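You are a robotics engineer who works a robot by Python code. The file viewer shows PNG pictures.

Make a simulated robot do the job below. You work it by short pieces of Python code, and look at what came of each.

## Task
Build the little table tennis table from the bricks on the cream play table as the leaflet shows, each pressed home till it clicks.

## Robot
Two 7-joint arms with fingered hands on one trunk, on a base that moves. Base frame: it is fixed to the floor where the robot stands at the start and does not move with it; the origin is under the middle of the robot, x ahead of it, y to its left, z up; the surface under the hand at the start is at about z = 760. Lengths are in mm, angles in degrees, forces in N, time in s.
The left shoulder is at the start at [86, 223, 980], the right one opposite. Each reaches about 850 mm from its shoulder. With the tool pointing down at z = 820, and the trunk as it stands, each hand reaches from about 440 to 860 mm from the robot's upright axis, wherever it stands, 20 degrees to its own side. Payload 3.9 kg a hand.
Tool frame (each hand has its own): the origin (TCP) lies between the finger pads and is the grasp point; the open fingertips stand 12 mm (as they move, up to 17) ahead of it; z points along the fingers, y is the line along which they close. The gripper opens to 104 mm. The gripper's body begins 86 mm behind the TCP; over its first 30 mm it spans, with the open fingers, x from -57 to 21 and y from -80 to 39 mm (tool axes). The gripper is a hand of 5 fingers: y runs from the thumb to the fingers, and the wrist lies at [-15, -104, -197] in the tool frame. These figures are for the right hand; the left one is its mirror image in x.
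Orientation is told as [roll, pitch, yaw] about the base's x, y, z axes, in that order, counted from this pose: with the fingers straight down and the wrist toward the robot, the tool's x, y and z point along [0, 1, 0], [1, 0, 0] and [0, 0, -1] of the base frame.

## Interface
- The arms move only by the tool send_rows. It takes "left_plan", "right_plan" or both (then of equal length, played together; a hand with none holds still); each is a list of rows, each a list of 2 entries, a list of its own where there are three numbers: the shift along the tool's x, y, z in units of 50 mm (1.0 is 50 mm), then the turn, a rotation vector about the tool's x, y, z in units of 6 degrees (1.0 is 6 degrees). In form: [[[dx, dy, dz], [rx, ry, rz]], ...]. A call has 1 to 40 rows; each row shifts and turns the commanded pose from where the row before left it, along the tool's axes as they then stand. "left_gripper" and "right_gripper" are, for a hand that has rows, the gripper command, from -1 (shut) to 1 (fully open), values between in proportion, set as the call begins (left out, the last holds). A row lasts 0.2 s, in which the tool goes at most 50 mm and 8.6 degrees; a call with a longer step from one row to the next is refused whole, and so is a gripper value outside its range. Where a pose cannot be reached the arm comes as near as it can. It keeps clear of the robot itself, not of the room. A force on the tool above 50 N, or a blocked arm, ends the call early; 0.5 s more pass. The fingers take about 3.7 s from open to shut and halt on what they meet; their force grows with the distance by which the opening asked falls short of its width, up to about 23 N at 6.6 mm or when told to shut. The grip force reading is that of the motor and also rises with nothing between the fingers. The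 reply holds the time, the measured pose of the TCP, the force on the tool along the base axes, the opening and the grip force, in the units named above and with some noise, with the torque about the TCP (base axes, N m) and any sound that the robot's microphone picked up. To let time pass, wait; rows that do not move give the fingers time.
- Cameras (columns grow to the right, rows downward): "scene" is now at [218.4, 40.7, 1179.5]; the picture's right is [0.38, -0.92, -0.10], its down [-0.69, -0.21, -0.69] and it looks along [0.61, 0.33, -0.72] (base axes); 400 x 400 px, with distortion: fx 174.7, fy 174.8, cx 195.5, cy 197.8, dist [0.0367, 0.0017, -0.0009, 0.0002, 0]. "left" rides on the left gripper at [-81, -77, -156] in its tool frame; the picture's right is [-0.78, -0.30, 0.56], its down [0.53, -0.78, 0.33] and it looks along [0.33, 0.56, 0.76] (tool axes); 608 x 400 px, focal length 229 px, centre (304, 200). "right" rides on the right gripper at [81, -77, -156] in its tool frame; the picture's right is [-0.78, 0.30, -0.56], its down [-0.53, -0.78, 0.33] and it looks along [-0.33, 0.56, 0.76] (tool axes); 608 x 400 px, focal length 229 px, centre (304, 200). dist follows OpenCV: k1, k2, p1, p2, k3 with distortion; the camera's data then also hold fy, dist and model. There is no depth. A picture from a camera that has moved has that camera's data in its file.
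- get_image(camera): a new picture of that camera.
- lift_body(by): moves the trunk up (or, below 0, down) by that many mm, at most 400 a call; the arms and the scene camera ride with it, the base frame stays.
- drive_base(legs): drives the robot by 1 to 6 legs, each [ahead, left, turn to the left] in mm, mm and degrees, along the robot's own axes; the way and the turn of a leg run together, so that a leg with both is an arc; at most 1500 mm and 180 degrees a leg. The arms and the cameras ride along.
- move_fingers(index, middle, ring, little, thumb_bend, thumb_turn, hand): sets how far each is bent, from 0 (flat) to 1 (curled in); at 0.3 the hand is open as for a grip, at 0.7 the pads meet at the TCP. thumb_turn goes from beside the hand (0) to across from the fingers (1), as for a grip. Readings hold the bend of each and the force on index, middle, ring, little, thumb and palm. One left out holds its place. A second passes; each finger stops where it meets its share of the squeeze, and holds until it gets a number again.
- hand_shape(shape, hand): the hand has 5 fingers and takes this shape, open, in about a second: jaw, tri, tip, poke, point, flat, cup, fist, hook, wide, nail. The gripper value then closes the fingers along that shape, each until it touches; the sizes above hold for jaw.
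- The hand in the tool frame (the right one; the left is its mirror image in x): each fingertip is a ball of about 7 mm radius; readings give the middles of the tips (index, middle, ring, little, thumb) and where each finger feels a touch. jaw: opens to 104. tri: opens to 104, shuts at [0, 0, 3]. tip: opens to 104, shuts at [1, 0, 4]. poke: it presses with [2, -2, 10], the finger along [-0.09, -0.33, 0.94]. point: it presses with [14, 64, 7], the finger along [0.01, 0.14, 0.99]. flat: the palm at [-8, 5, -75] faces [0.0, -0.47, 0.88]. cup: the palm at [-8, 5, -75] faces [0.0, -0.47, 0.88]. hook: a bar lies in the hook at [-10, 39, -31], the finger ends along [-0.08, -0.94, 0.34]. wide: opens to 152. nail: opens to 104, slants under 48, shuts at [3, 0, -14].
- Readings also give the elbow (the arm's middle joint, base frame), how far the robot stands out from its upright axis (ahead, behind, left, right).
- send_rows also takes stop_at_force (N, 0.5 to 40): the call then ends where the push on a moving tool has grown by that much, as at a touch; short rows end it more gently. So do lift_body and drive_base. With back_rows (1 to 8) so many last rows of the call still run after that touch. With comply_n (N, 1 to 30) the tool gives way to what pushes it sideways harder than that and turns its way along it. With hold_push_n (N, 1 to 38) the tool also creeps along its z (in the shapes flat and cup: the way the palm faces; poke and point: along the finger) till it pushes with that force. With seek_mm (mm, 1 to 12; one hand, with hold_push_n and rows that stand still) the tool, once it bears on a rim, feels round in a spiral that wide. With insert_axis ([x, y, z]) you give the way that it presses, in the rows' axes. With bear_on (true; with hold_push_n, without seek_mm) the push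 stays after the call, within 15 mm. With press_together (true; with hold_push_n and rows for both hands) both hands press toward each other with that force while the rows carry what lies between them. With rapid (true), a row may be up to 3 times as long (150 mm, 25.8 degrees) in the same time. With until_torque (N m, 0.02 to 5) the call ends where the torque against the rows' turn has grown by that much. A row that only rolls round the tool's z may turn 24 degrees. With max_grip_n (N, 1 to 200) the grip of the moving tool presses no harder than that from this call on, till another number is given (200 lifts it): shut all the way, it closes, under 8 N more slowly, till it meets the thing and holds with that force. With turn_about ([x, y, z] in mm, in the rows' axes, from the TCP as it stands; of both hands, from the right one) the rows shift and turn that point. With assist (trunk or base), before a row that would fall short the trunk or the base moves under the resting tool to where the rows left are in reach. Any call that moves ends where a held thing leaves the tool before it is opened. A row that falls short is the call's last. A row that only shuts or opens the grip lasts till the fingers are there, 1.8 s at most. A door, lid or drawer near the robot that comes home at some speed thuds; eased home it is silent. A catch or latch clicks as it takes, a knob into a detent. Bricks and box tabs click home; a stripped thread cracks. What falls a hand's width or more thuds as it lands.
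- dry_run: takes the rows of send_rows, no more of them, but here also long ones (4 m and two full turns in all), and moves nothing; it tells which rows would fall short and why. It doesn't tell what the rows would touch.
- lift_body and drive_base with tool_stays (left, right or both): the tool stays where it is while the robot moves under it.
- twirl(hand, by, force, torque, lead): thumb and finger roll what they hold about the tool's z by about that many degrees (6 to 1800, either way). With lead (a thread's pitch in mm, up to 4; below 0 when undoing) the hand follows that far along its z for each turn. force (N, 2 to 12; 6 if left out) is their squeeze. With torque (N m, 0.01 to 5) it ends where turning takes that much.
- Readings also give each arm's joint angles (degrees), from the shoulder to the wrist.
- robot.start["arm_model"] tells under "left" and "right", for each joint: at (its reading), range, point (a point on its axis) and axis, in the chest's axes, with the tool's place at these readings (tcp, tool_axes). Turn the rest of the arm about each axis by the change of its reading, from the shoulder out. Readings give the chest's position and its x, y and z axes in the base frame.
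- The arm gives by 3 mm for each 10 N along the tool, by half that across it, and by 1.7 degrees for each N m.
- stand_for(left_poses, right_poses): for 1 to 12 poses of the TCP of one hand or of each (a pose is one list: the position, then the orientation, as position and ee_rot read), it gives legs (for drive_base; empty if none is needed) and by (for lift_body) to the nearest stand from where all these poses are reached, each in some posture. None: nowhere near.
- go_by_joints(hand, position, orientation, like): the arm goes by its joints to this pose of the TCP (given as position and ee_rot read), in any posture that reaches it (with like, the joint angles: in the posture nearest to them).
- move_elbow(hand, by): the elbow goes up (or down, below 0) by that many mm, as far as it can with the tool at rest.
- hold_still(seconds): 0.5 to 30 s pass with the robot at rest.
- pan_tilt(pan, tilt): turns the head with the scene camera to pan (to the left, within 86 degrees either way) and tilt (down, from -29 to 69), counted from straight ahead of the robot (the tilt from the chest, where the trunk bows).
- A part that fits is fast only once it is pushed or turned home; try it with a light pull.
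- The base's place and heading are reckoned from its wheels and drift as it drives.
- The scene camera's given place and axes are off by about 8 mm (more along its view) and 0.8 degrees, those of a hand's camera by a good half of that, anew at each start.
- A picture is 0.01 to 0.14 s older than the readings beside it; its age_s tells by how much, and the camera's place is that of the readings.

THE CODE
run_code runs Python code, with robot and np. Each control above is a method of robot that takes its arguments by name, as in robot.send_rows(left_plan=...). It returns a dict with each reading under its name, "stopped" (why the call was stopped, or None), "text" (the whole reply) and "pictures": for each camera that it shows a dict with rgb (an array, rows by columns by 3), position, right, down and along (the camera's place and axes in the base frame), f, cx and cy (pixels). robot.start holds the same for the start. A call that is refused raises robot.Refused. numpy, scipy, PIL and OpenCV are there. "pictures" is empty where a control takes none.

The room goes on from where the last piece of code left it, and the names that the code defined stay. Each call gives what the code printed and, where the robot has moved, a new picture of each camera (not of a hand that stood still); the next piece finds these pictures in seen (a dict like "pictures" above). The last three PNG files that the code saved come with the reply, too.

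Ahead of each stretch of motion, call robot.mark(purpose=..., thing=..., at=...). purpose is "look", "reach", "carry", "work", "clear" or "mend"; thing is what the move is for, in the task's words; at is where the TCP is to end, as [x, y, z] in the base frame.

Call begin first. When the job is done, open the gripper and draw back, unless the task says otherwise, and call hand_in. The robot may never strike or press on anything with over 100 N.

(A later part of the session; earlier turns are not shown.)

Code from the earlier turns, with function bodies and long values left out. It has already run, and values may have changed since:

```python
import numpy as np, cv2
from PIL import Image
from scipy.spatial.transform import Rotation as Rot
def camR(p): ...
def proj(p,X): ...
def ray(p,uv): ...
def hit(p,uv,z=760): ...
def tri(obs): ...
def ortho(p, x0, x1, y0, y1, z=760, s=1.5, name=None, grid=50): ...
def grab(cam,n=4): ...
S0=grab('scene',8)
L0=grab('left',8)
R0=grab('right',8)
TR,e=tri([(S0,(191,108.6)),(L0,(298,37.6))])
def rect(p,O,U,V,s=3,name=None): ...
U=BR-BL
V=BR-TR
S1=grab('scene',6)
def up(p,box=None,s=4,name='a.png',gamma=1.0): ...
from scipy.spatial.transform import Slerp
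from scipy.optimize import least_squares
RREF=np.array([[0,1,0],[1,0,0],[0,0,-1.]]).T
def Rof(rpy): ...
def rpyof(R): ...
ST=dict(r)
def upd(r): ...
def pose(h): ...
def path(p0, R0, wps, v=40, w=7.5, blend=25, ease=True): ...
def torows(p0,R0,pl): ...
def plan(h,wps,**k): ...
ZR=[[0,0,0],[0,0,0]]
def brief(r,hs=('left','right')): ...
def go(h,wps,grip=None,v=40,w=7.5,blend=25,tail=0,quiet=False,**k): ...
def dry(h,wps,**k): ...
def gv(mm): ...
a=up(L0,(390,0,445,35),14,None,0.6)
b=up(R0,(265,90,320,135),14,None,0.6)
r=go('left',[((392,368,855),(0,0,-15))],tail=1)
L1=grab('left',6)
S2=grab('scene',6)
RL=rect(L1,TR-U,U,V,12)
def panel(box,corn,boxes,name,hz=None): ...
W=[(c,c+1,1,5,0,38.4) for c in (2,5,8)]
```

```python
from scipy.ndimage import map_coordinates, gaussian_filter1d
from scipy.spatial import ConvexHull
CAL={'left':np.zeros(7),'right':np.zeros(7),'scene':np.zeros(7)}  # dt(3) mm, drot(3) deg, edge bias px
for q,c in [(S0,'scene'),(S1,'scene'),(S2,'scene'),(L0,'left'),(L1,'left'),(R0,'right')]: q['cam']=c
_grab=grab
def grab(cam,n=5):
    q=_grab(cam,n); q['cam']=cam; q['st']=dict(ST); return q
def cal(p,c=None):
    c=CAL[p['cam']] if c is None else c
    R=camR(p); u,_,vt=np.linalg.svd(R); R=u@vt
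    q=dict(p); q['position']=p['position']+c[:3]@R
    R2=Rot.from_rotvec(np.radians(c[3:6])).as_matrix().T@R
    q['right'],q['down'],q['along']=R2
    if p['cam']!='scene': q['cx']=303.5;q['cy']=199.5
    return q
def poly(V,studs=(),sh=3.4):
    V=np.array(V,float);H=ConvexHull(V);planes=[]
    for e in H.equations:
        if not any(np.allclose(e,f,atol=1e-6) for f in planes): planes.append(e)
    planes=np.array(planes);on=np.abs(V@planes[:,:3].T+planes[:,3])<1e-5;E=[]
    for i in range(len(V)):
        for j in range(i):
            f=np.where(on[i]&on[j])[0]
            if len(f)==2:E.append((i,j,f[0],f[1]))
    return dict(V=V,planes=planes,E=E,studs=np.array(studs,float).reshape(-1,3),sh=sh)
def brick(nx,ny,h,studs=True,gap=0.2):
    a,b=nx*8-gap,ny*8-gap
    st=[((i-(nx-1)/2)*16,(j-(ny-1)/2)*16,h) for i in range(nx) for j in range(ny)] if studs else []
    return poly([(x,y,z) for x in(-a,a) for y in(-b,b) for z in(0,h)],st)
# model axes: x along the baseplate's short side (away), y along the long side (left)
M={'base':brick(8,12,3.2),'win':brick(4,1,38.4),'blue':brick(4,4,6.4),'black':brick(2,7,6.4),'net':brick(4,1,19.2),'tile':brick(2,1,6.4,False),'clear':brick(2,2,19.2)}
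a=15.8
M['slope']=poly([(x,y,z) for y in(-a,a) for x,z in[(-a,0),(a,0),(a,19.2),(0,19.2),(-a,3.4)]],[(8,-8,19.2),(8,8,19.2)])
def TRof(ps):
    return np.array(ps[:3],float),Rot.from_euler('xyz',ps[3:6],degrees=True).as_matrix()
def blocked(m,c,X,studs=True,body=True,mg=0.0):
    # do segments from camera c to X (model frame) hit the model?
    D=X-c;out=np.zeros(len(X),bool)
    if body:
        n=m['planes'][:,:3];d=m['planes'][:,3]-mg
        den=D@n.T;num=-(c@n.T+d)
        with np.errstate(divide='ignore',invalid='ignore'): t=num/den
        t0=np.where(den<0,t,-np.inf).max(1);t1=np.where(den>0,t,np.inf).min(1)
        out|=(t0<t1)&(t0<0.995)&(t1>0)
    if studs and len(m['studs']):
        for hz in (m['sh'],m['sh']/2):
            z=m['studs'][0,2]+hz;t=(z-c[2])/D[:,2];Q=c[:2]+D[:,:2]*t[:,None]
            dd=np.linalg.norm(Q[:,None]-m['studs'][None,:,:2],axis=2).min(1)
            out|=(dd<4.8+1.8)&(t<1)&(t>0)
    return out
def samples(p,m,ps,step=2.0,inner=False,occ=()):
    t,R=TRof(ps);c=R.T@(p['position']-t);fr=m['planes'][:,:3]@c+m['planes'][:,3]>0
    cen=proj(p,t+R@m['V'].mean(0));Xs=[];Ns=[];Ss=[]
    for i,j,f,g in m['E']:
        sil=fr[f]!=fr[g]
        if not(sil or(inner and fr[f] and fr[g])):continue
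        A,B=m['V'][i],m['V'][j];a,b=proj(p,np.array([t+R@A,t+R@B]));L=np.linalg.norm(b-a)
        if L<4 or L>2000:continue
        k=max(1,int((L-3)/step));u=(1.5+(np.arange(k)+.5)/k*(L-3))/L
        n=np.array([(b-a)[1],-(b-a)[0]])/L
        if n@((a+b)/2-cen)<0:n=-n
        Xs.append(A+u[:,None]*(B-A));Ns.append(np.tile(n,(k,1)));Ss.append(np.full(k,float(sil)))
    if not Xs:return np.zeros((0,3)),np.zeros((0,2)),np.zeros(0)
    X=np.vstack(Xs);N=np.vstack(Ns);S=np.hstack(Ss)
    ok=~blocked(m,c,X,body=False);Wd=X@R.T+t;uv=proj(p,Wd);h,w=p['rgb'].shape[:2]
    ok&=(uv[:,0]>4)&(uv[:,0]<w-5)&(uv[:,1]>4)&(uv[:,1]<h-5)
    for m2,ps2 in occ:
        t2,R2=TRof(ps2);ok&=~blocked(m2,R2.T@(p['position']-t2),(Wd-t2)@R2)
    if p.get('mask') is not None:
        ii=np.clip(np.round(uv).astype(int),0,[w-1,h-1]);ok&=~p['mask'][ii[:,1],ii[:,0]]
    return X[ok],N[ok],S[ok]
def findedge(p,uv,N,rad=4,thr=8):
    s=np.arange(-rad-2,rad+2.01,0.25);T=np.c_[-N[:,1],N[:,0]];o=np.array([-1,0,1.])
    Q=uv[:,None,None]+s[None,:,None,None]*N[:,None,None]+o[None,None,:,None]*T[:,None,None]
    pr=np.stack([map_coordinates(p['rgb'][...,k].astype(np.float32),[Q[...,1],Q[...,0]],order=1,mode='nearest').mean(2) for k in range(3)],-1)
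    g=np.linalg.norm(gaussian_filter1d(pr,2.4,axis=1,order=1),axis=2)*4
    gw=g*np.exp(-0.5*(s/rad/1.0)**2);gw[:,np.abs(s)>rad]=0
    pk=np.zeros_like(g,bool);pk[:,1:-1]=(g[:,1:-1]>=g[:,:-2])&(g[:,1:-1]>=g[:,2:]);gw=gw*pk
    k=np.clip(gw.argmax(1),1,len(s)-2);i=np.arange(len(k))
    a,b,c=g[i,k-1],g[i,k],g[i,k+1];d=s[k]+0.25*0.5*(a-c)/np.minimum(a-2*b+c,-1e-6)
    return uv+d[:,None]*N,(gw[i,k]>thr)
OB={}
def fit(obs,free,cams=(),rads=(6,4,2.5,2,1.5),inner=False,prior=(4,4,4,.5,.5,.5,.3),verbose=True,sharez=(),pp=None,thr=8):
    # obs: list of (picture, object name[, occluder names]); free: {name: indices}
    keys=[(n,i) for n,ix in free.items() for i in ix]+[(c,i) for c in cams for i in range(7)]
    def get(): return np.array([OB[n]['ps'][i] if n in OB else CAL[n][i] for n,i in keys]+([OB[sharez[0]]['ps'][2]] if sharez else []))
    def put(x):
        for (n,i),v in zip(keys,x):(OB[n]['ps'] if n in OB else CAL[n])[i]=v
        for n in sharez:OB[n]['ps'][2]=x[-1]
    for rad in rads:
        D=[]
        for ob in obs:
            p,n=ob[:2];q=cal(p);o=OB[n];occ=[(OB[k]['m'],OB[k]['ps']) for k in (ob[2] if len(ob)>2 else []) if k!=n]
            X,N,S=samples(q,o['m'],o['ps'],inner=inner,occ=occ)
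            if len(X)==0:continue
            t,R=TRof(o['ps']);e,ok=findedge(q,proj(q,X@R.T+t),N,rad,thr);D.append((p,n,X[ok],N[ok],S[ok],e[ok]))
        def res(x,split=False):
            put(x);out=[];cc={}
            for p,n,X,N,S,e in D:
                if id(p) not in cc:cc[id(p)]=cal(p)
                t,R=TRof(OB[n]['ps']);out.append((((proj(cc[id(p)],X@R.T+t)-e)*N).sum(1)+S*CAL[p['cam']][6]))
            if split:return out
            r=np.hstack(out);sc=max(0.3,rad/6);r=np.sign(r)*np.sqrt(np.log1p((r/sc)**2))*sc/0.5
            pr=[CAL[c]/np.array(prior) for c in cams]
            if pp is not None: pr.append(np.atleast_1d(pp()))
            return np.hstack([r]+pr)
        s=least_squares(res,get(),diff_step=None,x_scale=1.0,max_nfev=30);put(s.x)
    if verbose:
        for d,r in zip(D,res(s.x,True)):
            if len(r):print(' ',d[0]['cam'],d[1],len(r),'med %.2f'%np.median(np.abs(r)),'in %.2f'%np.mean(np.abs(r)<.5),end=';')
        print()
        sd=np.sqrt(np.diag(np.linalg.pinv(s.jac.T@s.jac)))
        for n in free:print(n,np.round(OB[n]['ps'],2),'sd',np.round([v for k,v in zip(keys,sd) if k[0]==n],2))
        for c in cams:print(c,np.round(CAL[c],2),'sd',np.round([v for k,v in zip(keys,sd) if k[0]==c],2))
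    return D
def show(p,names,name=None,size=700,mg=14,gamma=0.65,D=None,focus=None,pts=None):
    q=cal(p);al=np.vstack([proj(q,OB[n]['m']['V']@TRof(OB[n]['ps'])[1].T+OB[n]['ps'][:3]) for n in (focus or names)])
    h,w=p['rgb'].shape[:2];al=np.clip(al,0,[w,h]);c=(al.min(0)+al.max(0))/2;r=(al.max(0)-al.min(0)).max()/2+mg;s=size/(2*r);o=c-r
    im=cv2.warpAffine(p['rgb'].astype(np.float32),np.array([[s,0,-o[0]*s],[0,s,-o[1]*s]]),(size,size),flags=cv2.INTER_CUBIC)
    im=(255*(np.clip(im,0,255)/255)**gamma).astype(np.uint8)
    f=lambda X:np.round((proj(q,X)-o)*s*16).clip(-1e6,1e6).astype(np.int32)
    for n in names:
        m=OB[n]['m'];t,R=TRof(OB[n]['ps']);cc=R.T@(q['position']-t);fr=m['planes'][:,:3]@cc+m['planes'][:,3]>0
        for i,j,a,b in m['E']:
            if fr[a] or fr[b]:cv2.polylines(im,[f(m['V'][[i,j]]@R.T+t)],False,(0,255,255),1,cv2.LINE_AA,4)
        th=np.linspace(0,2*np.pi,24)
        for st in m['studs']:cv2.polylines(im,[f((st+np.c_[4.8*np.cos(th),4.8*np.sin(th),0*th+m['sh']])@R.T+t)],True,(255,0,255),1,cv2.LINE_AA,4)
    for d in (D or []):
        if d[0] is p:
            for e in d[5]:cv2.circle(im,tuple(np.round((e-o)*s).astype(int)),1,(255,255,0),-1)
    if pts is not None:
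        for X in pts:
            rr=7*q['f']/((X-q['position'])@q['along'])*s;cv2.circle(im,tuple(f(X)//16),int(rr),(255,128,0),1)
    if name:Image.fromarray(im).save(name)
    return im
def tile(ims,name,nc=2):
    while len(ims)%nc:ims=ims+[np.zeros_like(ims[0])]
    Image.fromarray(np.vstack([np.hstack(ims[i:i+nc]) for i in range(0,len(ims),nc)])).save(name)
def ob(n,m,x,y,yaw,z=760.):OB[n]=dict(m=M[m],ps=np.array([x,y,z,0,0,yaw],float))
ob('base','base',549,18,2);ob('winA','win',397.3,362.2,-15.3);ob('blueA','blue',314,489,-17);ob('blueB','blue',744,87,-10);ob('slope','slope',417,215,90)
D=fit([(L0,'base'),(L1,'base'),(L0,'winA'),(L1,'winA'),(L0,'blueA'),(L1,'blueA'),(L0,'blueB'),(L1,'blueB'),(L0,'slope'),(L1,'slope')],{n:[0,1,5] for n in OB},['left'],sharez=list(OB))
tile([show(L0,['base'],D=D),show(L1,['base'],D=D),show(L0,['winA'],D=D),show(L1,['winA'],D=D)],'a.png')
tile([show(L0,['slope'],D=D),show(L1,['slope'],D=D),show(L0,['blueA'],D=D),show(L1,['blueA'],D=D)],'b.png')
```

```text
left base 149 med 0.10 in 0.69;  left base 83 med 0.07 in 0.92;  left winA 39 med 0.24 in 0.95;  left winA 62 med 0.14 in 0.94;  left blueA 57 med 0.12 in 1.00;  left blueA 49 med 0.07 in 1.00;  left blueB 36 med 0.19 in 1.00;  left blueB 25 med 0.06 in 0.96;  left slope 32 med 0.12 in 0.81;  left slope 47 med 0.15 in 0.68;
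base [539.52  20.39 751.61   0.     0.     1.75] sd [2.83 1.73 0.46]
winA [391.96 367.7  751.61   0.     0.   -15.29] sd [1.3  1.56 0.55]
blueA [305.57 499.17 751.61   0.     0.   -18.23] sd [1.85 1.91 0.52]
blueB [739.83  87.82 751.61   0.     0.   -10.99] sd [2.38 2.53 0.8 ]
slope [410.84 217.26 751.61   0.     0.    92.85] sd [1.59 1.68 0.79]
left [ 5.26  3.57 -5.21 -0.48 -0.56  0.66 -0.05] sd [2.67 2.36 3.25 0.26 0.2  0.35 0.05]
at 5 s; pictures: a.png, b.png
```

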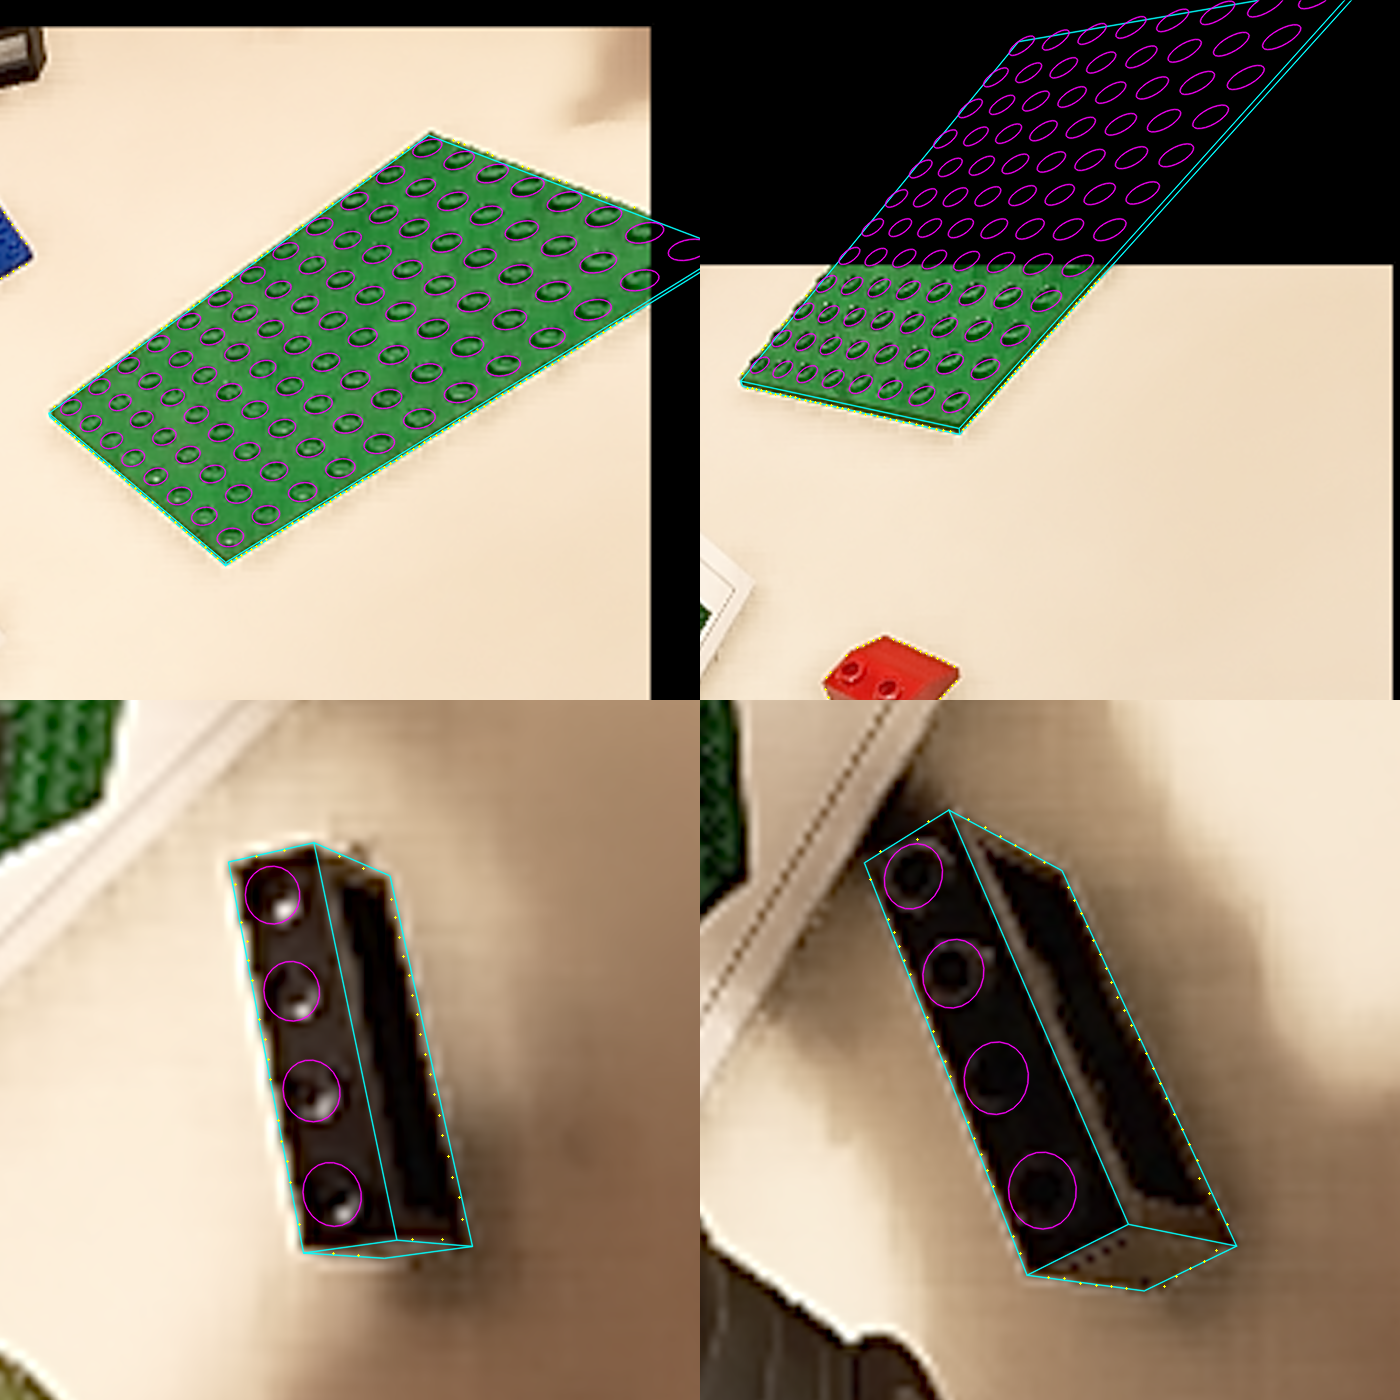

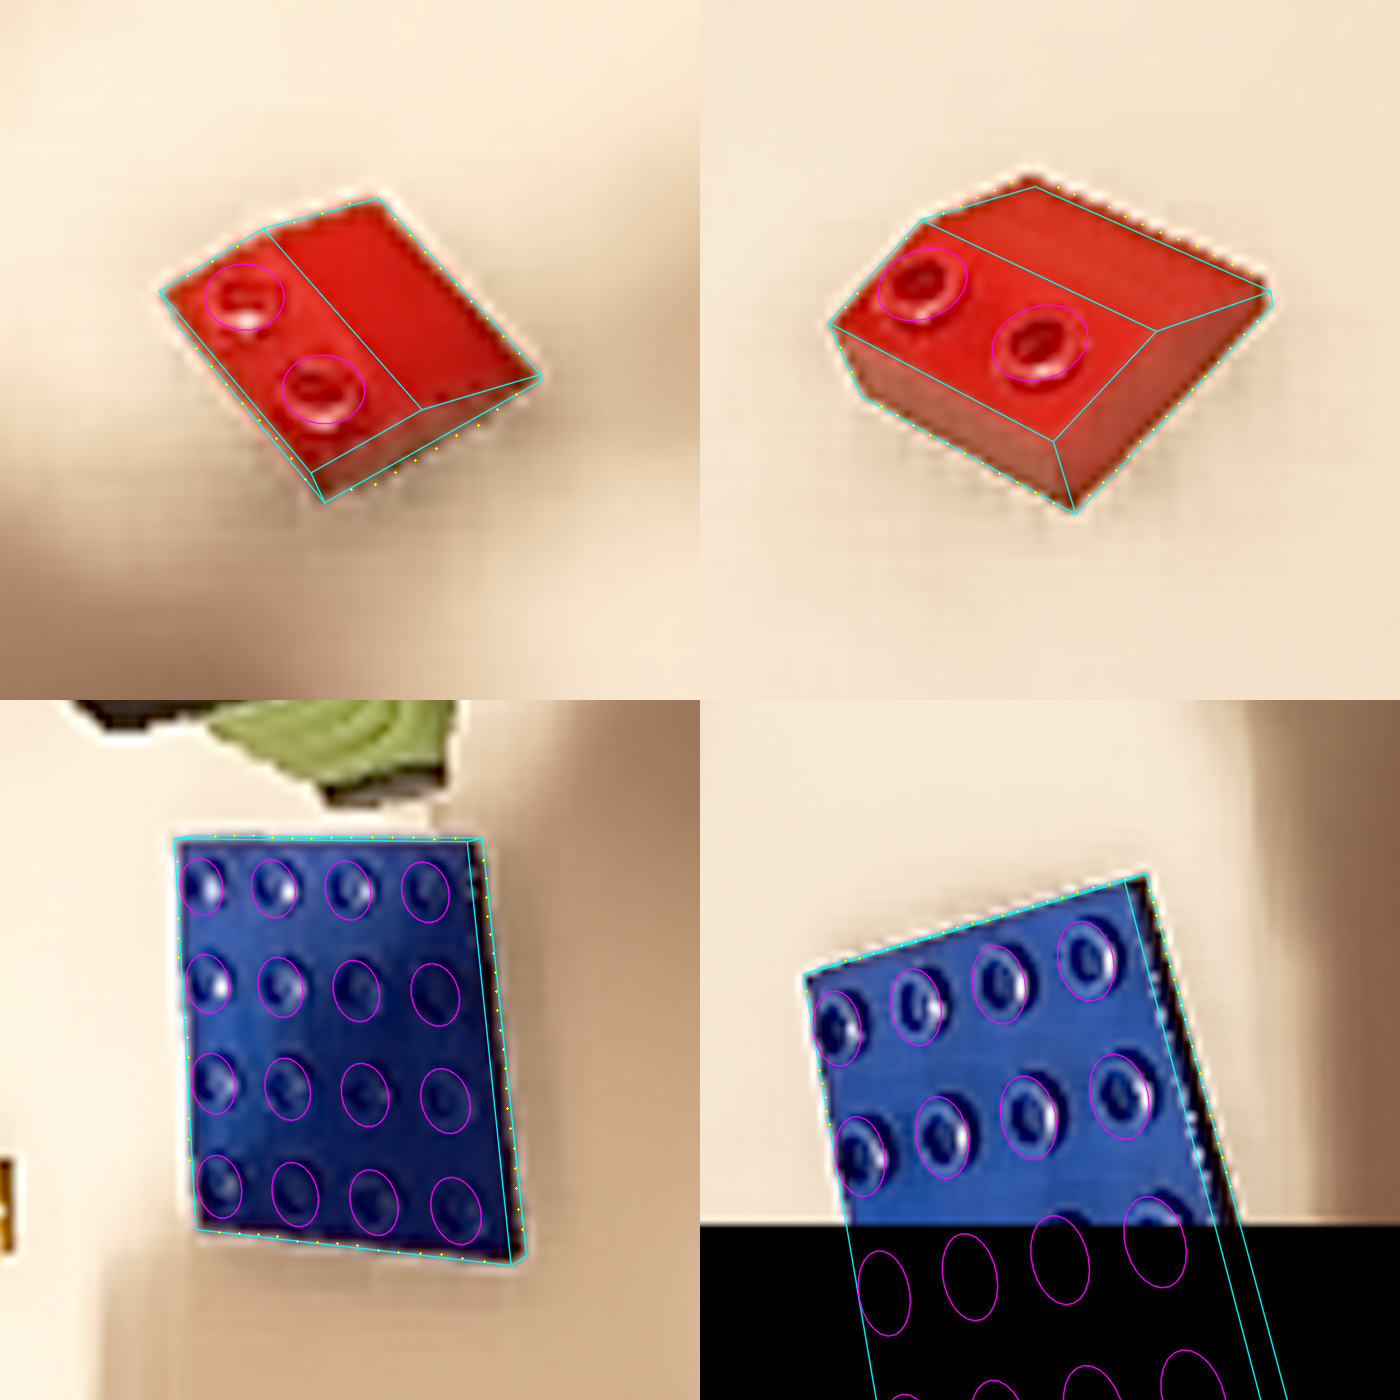

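```python
def mkslope(l): return poly([(x,y,z) for y in(-a,a) for x,z in[(-a,0),(a,0),(a,19.2),(0,19.2),(-a,l)]],[(8,-8,19.2),(8,8,19.2)])
a=15.8
OBS=[(L0,'base'),(L1,'base'),(L0,'winA'),(L1,'winA'),(L0,'blueA'),(L1,'blueA'),(L0,'blueB'),(L1,'blueB'),(L0,'slope'),(L1,'slope')]
for hb,l in[(4,4.5),(5,5.5),(6.4,6.4)]:
    OB['base']['m']=brick(8,12,hb);OB['slope']['m']=mkslope(l);print(hb,l)
    D=fit(OBS,{n:[0,1,5] for n in OB},['left'],sharez=list(OB),rads=(3,2,1.5,1.5))
def tipsW(p,h=None):
    h=h or p['cam'];st=p.get('st',robot.start)
    return np.array(st[h+'_fingertips'])@Rof(st[h+'_ee_rot']).T+st[h+'_position']
def showtips(p,box,s=8,name=None,raw=False):
    im=up(p,box,s,None,0.6);
    for q,col in[(p,(255,0,0)),(cal(p),(0,255,255))]:
        for X in tipsW(p):
            uv=(proj(q,X)-box[:2]+0.5)*s;cv2.circle(im,tuple(uv.astype(int)),int(7*229/((X-q['position'])@q['along'])*s),col,1)
    if name:Image.fromarray(im).save(name)
showtips(L0,(240,160,360,340),7,'a.png');showtips(R0,(250,160,370,350),7,'b.png')
```

```text
4 4.5
  left base 149 med 0.08 in 1.00;  left base 83 med 0.09 in 0.92;  left winA 39 med 0.32 in 0.92;  left winA 62 med 0.17 in 0.94;  left blueA 57 med 0.15 in 1.00;  left blueA 49 med 0.08 in 1.00;  left blueB 36 med 0.26 in 0.89;  left blueB 25 med 0.05 in 0.96;  left slope 32 med 0.26 in 0.81;  left slope 47 med 0.20 in 0.85;
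base [537.71  21.59 751.89   0.     0.     1.71] sd [2.68 1.6  0.46]
winA [390.43 368.63 751.89   0.     0.   -15.21] sd [1.07 1.45 0.56]
blueA [303.97 500.3  751.89   0.     0.   -18.22] sd [1.69 1.82 0.53]
blueB [738.04  89.   751.89   0.     0.   -11.19] sd [2.22 2.43 0.83]
slope [409.19 218.25 751.89   0.     0.    92.97] sd [1.39 1.57 0.81]
left [ 6.06  4.89 -6.32 -0.51 -0.73  0.73 -0.01] sd [2.65 2.23 3.2  0.26 0.18 0.35 0.04]
5 5.5
  left base 148 med 0.07 in 1.00;  left base 83 med 0.07 in 1.00;  left winA 39 med 0.23 in 0.95;  left winA 62 med 0.15 in 0.94;  left blueA 57 med 0.11 in 1.00;  left blueA 50 med 0.07 in 1.00;  left blueB 36 med 0.16 in 1.00;  left blueB 25 med 0.05 in 1.00;  left slope 32 med 0.18 in 0.81;  left slope 47 med 0.14 in 1.00;
base [539.15  21.76 752.2    0.     0.     1.75] sd [2.66 1.51 0.46]
winA [391.43 368.66 752.2    0.     0.   -15.22] sd [1.01 1.39 0.55]
blueA [305.06 499.83 752.2    0.     0.   -18.18] sd [1.64 1.79 0.52]
blueB [739.62  89.18 752.2    0.     0.   -11.01] sd [2.19 2.37 0.79]
slope [410.39 218.47 752.2    0.     0.    92.88] sd [1.34 1.5  0.76]
left [ 5.01  4.68 -5.49 -0.45 -0.66  0.62 -0.09] sd [2.63 2.18 3.19 0.26 0.17 0.35 0.04]
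6.4 6.4
  left base 149 med 0.05 in 1.00;  left base 83 med 0.08 in 1.00;  left winA 38 med 0.14 in 0.97;  left winA 63 med 0.08 in 0.95;  left blueA 58 med 0.14 in 1.00;  left blueA 50 med 0.07 in 1.00;  left blueB 36 med 0.07 in 1.00;  left blueB 25 med 0.04 in 1.00;  left slope 32 med 0.08 in 0.81;  left slope 47 med 0.09 in 1.00;
base [541.46  21.97 752.52   0.     0.     1.83] sd [2.65 1.41 0.46]
winA [392.99 368.86 752.52   0.     0.   -15.25] sd [0.95 1.32 0.53]
blueA [306.69 499.34 752.52   0.     0.   -18.12] sd [1.6  1.75 0.52]
blueB [742.47  89.28 752.52   0.     0.   -10.92] sd [2.18 2.32 0.76]
slope [412.29 218.84 752.52   0.     0.    92.77] sd [1.31 1.42 0.72]
left [ 3.45  4.48 -4.3  -0.35 -0.58  0.44 -0.19] sd [2.62 2.11 3.18 0.25 0.17 0.35 0.04]
at 5 s; pictures: a.png, b.png
```

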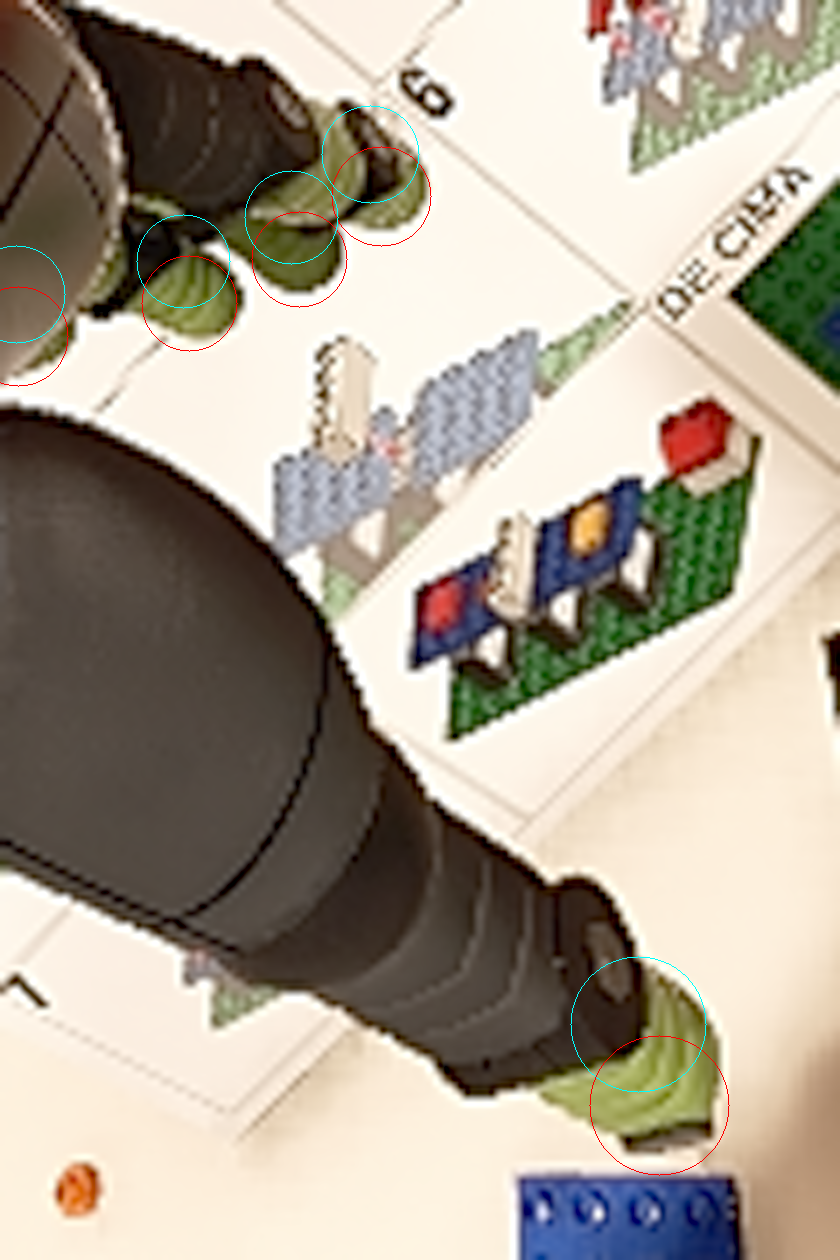

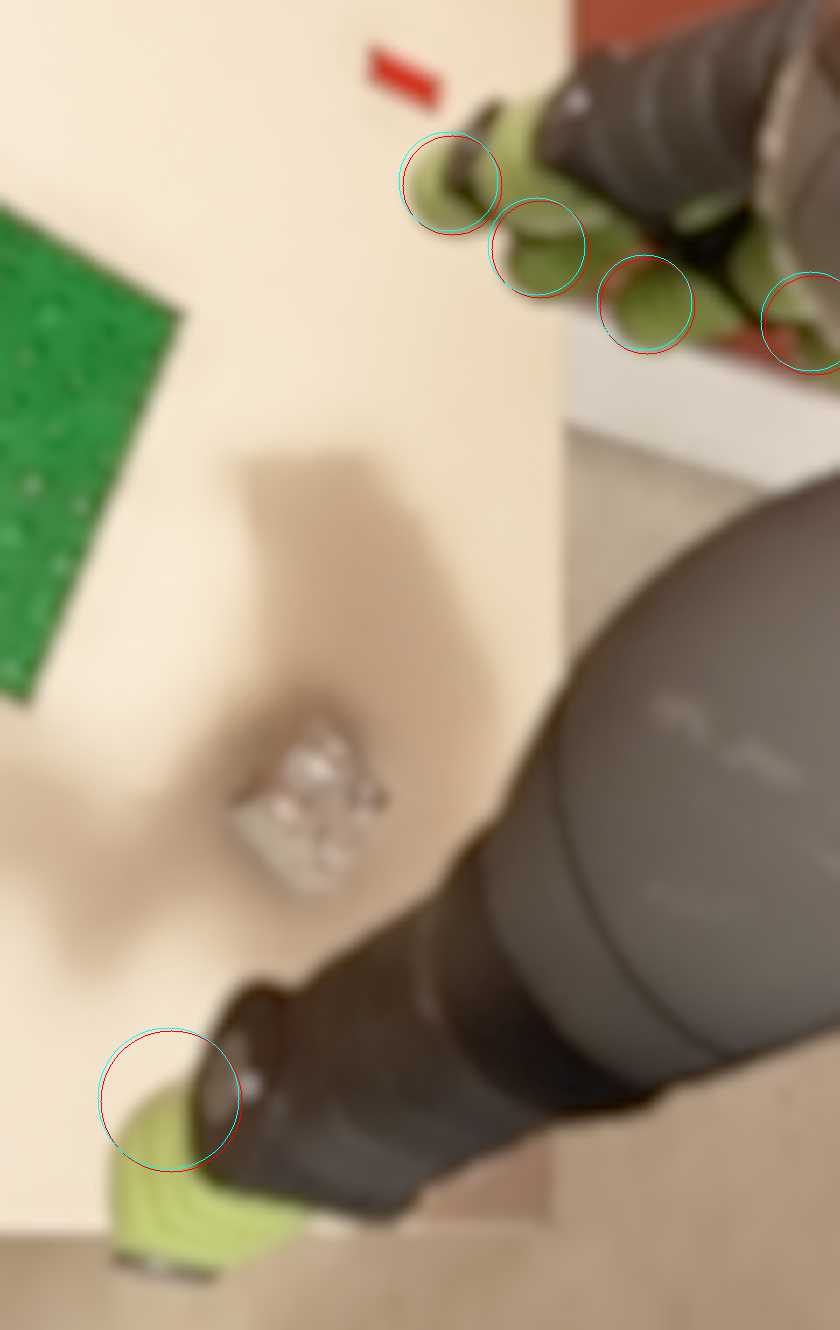

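```python
M['base']=OB['base']['m'];M['slope']=OB['slope']['m']
ZT=OB['base']['ps'][2]
ob('winB','win',872,-5,35,ZT);ob('red','tile',744,-108,-75,ZT);ob('yellow','tile',305,596,78,ZT);ob('clear','clear',492,-157,-15,ZT);ob('net','net',775,355,-35,ZT)
PRI=(4,4,9,.5,.5,.5,.3)
CAL['right'][:3]=[0,0,8]
D=fit([(R0,'base'),(R0,'blueB'),(R0,'slope')],{},['right'],prior=PRI,rads=(8,8,6,4,3,2,2))
D+=fit([(p,n) for p in(S0,S1,S2) for n in('base','blueA','blueB','slope','winA')],{},['scene'],prior=(8,8,16,.8,.8,.8,.4),rads=(6,6,4,3,2,2))
tile([show(R0,['base'],D=D),show(R0,['blueB'],D=D),show(R0,['slope'],D=D),show(R0,['winB'],D=D)],'a.png')
tile([show(S0,['base'],D=D),show(S2,['base'],D=D),show(S1,['winA'],D=D),show(S1,['blueA'],D=D)],'b.png')
A=up(L0,None,2,None,0.5);B=up(R0['rgb'][:,::-1],None,2,None,0.5);Image.fromarray(np.vstack([A[280:,:760],B[280:,:760]])).resize((1140,1560)).save('c.png')
```

```text
right base 150 med 0.05 in 1.00;  right blueB 36 med 0.07 in 1.00;  right slope 45 med 0.12 in 0.89;
right [-6.82  0.26 12.56  0.03  0.11  0.59 -0.64] sd [1.41 1.01 0.7  0.1  0.19 0.09 0.04]
  scene base 81 med 0.06 in 1.00;  scene blueA 26 med 0.11 in 1.00;  scene blueB 16 med 0.14 in 1.00;  scene slope 9 med 0.08 in 1.00;  scene winA 19 med 0.11 in 1.00;  scene base 80 med 0.06 in 1.00;  scene blueA 21 med 0.11 in 1.00;  scene blueB 17 med 0.08 in 1.00;  scene slope 18 med 0.17 in 1.00;  scene winA 17 med 0.16 in 1.00;  scene base 81 med 0.11 in 1.00;  scene blueA 28 med 0.06 in 1.00;  scene blueB 14 med 0.08 in 1.00;  scene slope 12 med 0.07 in 1.00;  scene winA 21 med 0.13 in 0.95;
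scene [  1.59   5.31 -15.49  -0.15  -0.43  -0.07  -0.17] sd [0.7  0.8  0.31 0.09 0.06 0.03 0.03]
at 5 s; pictures: a.png, b.png, c.png
```

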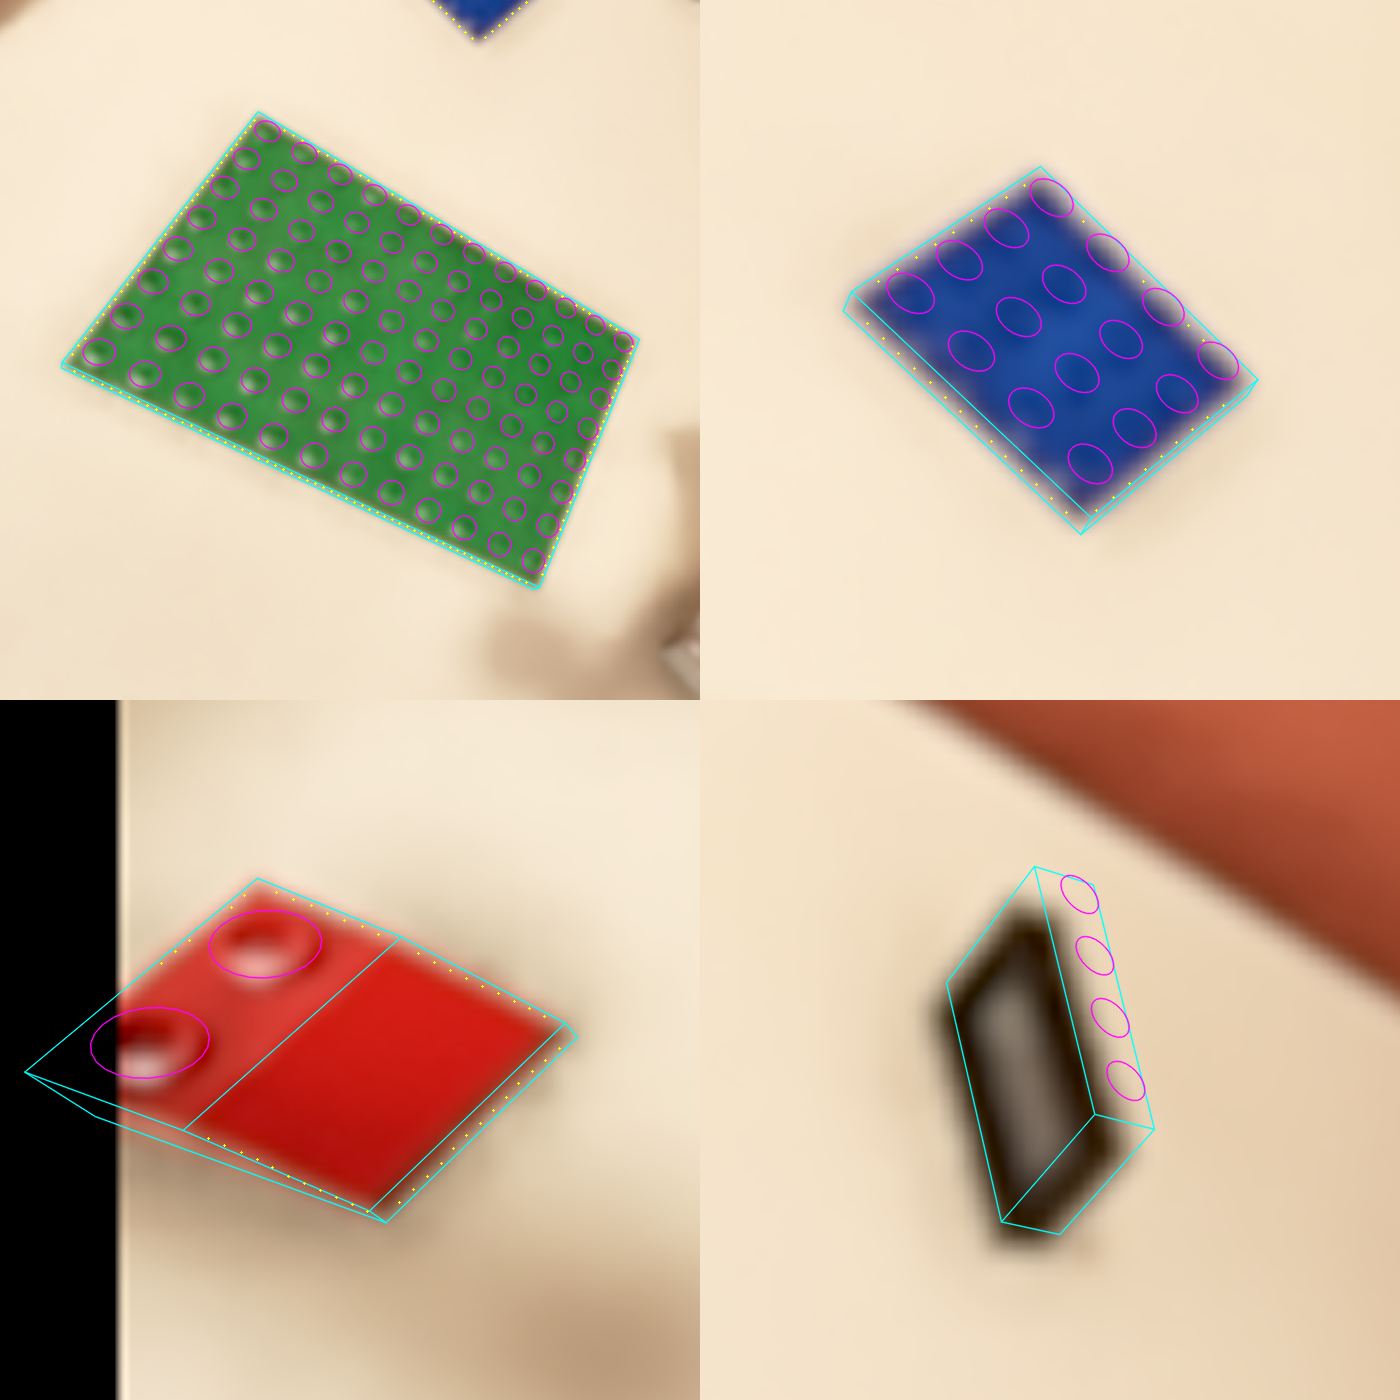

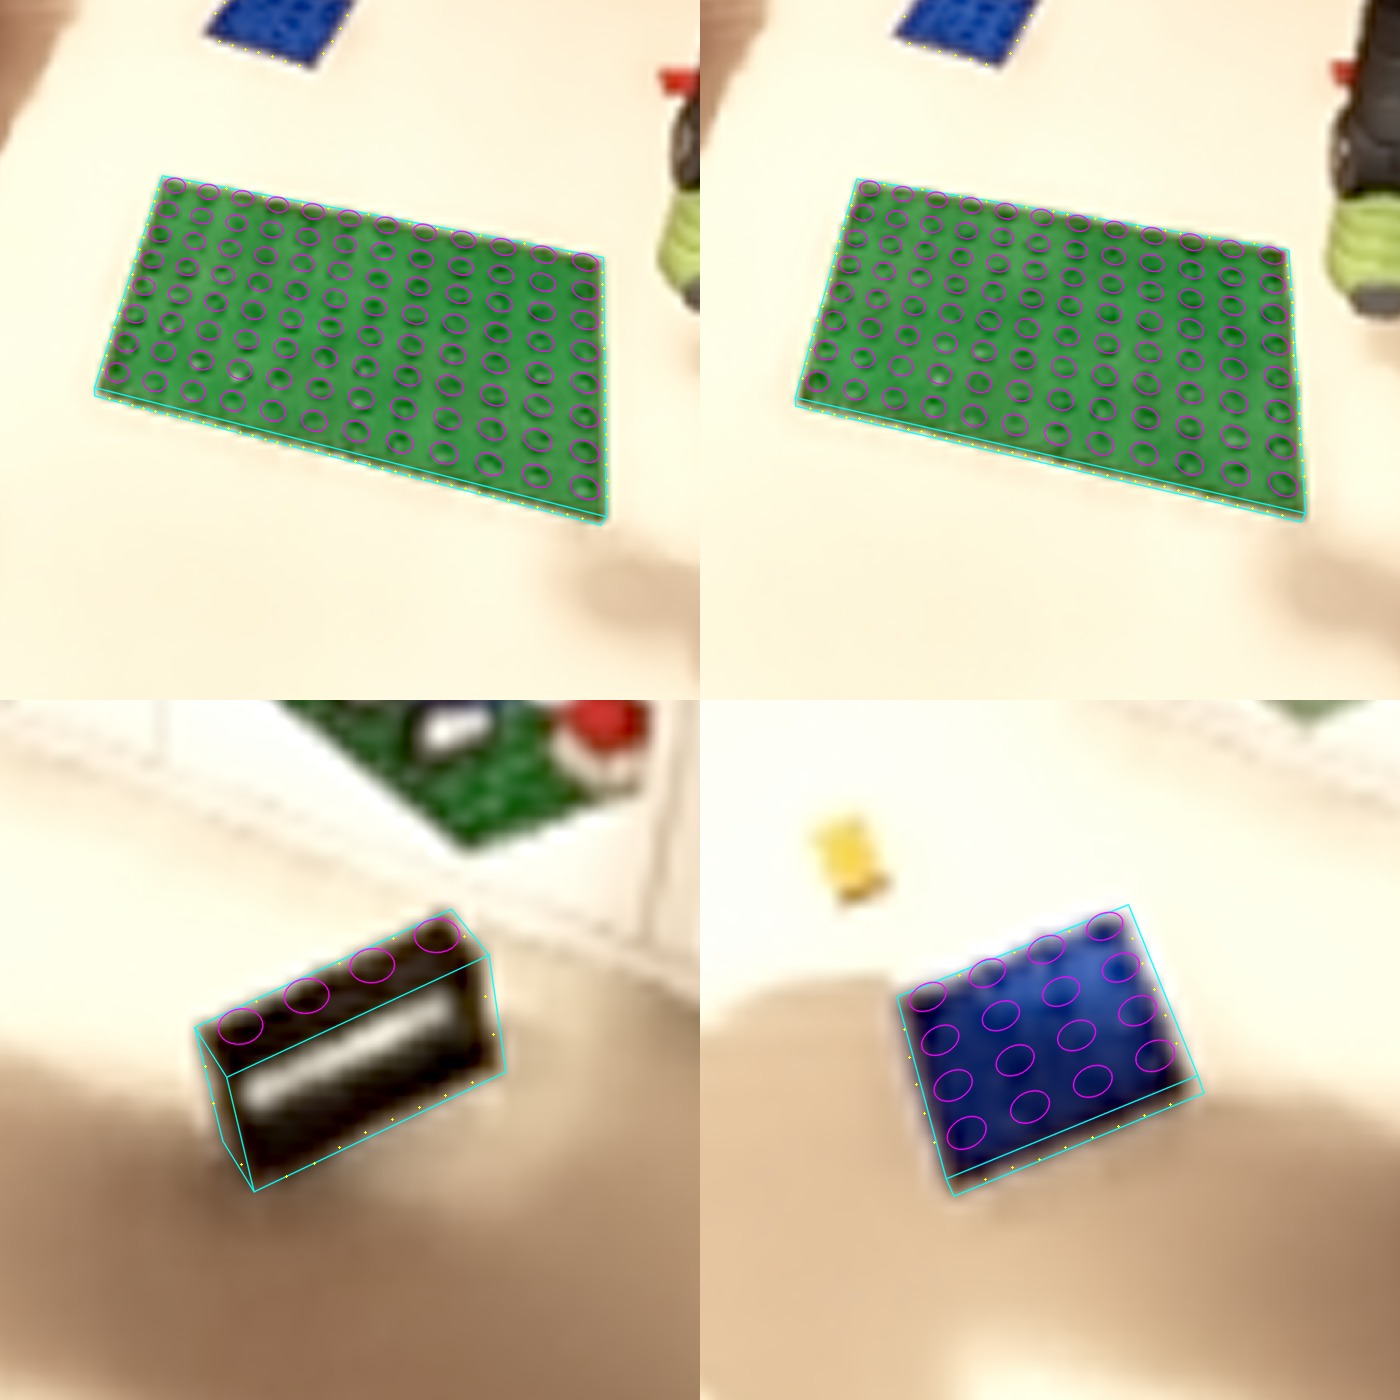

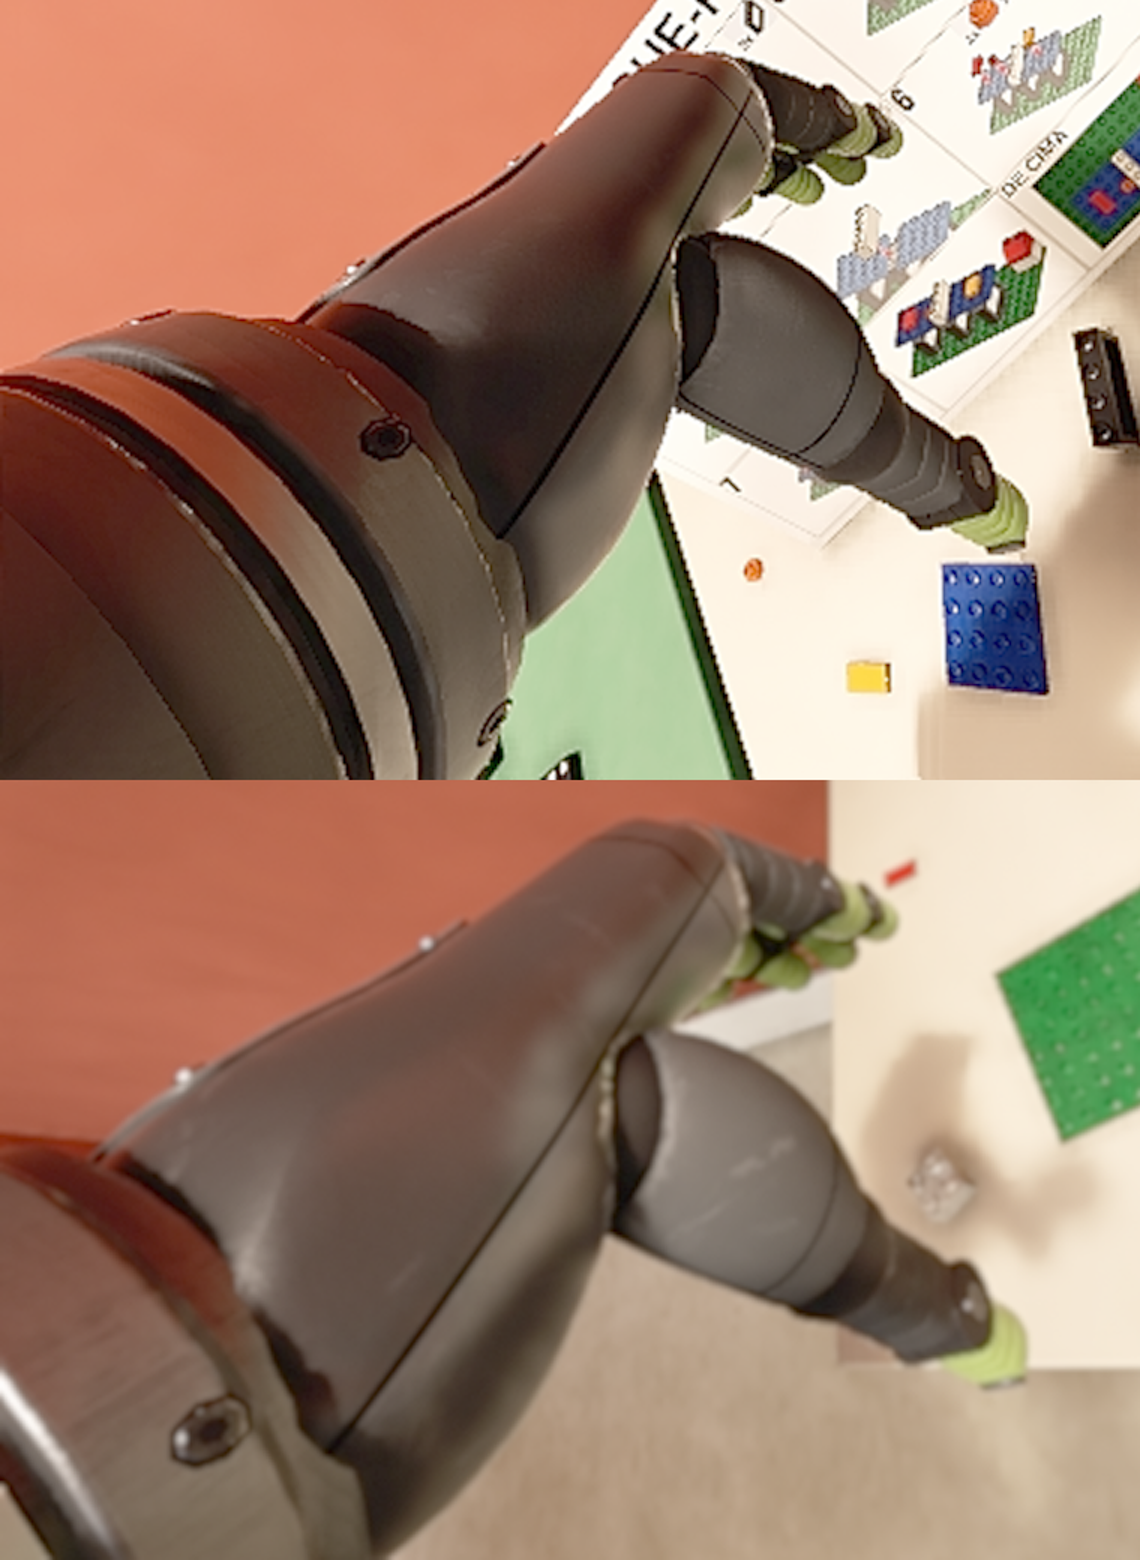

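```python
cor=[((978,467),(972,1303)),((1023,546),(1022,1381)),((843,104),(829,881)),((386,439),(209,1431)),((513,162),(426,943)),((354,270),(184,1076)),((748,92),(707,868))]
corL=np.array([[(a[0]+.5)/3-.5,(a[1]+.5)/3-.5+140] for a,b in cor]);corR=np.array([[607-((b[0]+.5)/3-.5),(b[1]-780+.5)/3-.5+140] for a,b in cor])
def toolcam(h):
    p=robot.start['pictures'][h];R=Rof(robot.start[h+'_ee_rot']);t=np.array(robot.start[h+'_position'])
    return dict(cam=h,f=229.,cx=303.5,cy=199.5,position=R.T@(p['position']-t),right=R.T@p['right'],down=R.T@p['down'],along=R.T@p['along'])
TC={h:toolcam(h) for h in('left','right')};print(TC)
mx=np.array([-1,1,1.])
for k in('position','right','down','along'):
    sg=-1 if k=='right' else 1
    m=(TC['left'][k]+sg*mx*TC['right'][k])/2;TC['left'][k]=m;TC['right'][k]=sg*mx*m
def mirror():
    l,r_=cal(TC['left']),cal(TC['right']);a=ray(l,corL);b=ray(r_,corR)*mx;d=r_['position']*mx-l['position']
    n=np.cross(a,d);n/=np.linalg.norm(n,axis=1,keepdims=True)
    return (n*b).sum(1)*229/1.5
OB['winB']['ps'][:2]=[860,0]
D=fit([(R0,'winB'),(L0,'winB'),(S0,'winB'),(S2,'winB'),(R0,'red'),(L0,'yellow'),(S1,'yellow')],{n:[0,1,5] for n in('winB','red','yellow')})
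OBS=OBS+[(R0,n) for n in('base','blueB','slope','winB')]+[(L0,'winB')]+[(p,n) for p in(S0,S1,S2) for n in('base','blueA','blueB','slope','winA')]
names=['base','winA','blueA','blueB','slope','winB']
D=fit(OBS,{n:[0,1,5] for n in names},['left','right','scene'],sharez=list(OB),rads=(2,1.5,1.5),prior=(5,5,12,.6,.6,.6,.6),pp=mirror)
print(mirror())
showtips(L0,(240,160,360,340),5,'a.png');showtips(R0,(250,160,370,350),5,'b.png')
```

```text
{'left': {'cam': 'left', 'f': 229.0, 'cx': 303.5, 'cy': 199.5, 'position': array([ -80.23757415,  -78.11323139, -156.52410286]), 'right': array([-0.77530866, -0.29778586,  0.5570746 ]), 'down': array([ 0.53693682, -0.77518339,  0.33301683]), 'along': array([0.33265858, 0.55730892, 0.76084903])}, 'right': {'cam': 'right', 'f': 229.0, 'cx': 303.5, 'cy': 199.5, 'position': array([  79.69228747,  -78.91026189, -155.10183715]), 'right': array([-0.77575355,  0.29717923, -0.55666643]), 'down': array([-0.53617512, -0.77568583,  0.33309064]), 'along': array([-0.3328033 ,  0.55681206,  0.76101135])}}
  right winB 21 med 0.15 in 1.00;  left winB 21 med 0.09 in 1.00;  scene winB 11 med 0.21 in 1.00;  scene winB 10 med 0.14 in 1.00;  right red 10 med 0.13 in 1.00;  left yellow 15 med 0.09 in 0.87;  scene yellow 4 med 0.29 in 1.00;
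winB [860.69  -4.1  752.52   0.     0.    37.26] sd [0.48 0.25 0.89]
red [ 738.68 -109.67  752.52    0.      0.    -78.48] sd [0.69 1.01 5.72]
yellow [304.48 598.2  752.52   0.     0.    75.51] sd [0.33 0.55 2.55]
  left base 149 med 0.04 in 1.00;  left base 83 med 0.08 in 1.00;  left winA 38 med 0.13 in 0.97;  left winA 62 med 0.10 in 0.97;  left blueA 58 med 0.13 in 1.00;  left blueA 50 med 0.09 in 1.00;  left blueB 36 med 0.09 in 1.00;  left blueB 25 med 0.06 in 1.00;  left slope 32 med 0.12 in 0.81;  left slope 47 med 0.09 in 1.00;  right base 149 med 0.10 in 0.99;  right blueB 36 med 0.16 in 0.94;  right slope 28 med 0.18 in 0.82;  right winB 22 med 0.25 in 0.82;  left winB 21 med 0.17 in 1.00;  scene base 80 med 0.11 in 1.00;  scene blueA 26 med 0.04 in 1.00;  scene blueB 15 med 0.08 in 1.00;  scene slope 9 med 0.07 in 1.00;  scene winA 19 med 0.13 in 1.00;  scene base 81 med 0.05 in 1.00;  scene blueA 21 med 0.07 in 1.00;  scene blueB 17 med 0.04 in 1.00;  scene slope 18 med 0.05 in 1.00;  scene winA 17 med 0.14 in 1.00;  scene base 81 med 0.09 in 1.00;  scene blueA 28 med 0.04 in 1.00;  scene blueB 14 med 0.08 in 1.00;  scene slope 12 med 0.07 in 1.00;  scene winA 21 med 0.12 in 0.95;
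base [541.38  21.25 755.16   0.     0.     1.94] sd [0.69 0.64 0.08]
winA [392.44 367.98 755.16   0.     0.   -15.14] sd [0.69 0.47 0.29]
blueA [305.68 498.56 755.16   0.     0.   -17.97] sd [0.76 0.46 0.26]
blueB [742.27  89.23 755.16   0.     0.   -10.85] sd [0.78 0.83 0.47]
slope [411.91 217.83 755.16   0.     0.    92.59] sd [0.65 0.52 0.49]
winB [859.7   -3.96 755.16   0.     0.    36.87] sd [1.1  0.97 1.1 ]
left [ 2.98  2.73 -7.25 -0.47 -0.63  0.4  -0.18] sd [1.42 1.12 1.35 0.05 0.07 0.06 0.03]
right [ 7.33  2.11 13.32  0.15 -1.4   1.01 -0.57] sd [1.53 1.13 1.41 0.11 0.13 0.09 0.06]
scene [  3.26   5.38 -17.94   0.03  -0.58  -0.1   -0.18] sd [0.85 1.92 1.13 0.1  0.09 0.06 0.03]
[-3.8862921  -2.05339372  1.44853301  2.47946914  0.05331431 -3.85460703
  2.39759547]
at 5 s; pictures: a.png, b.png
```

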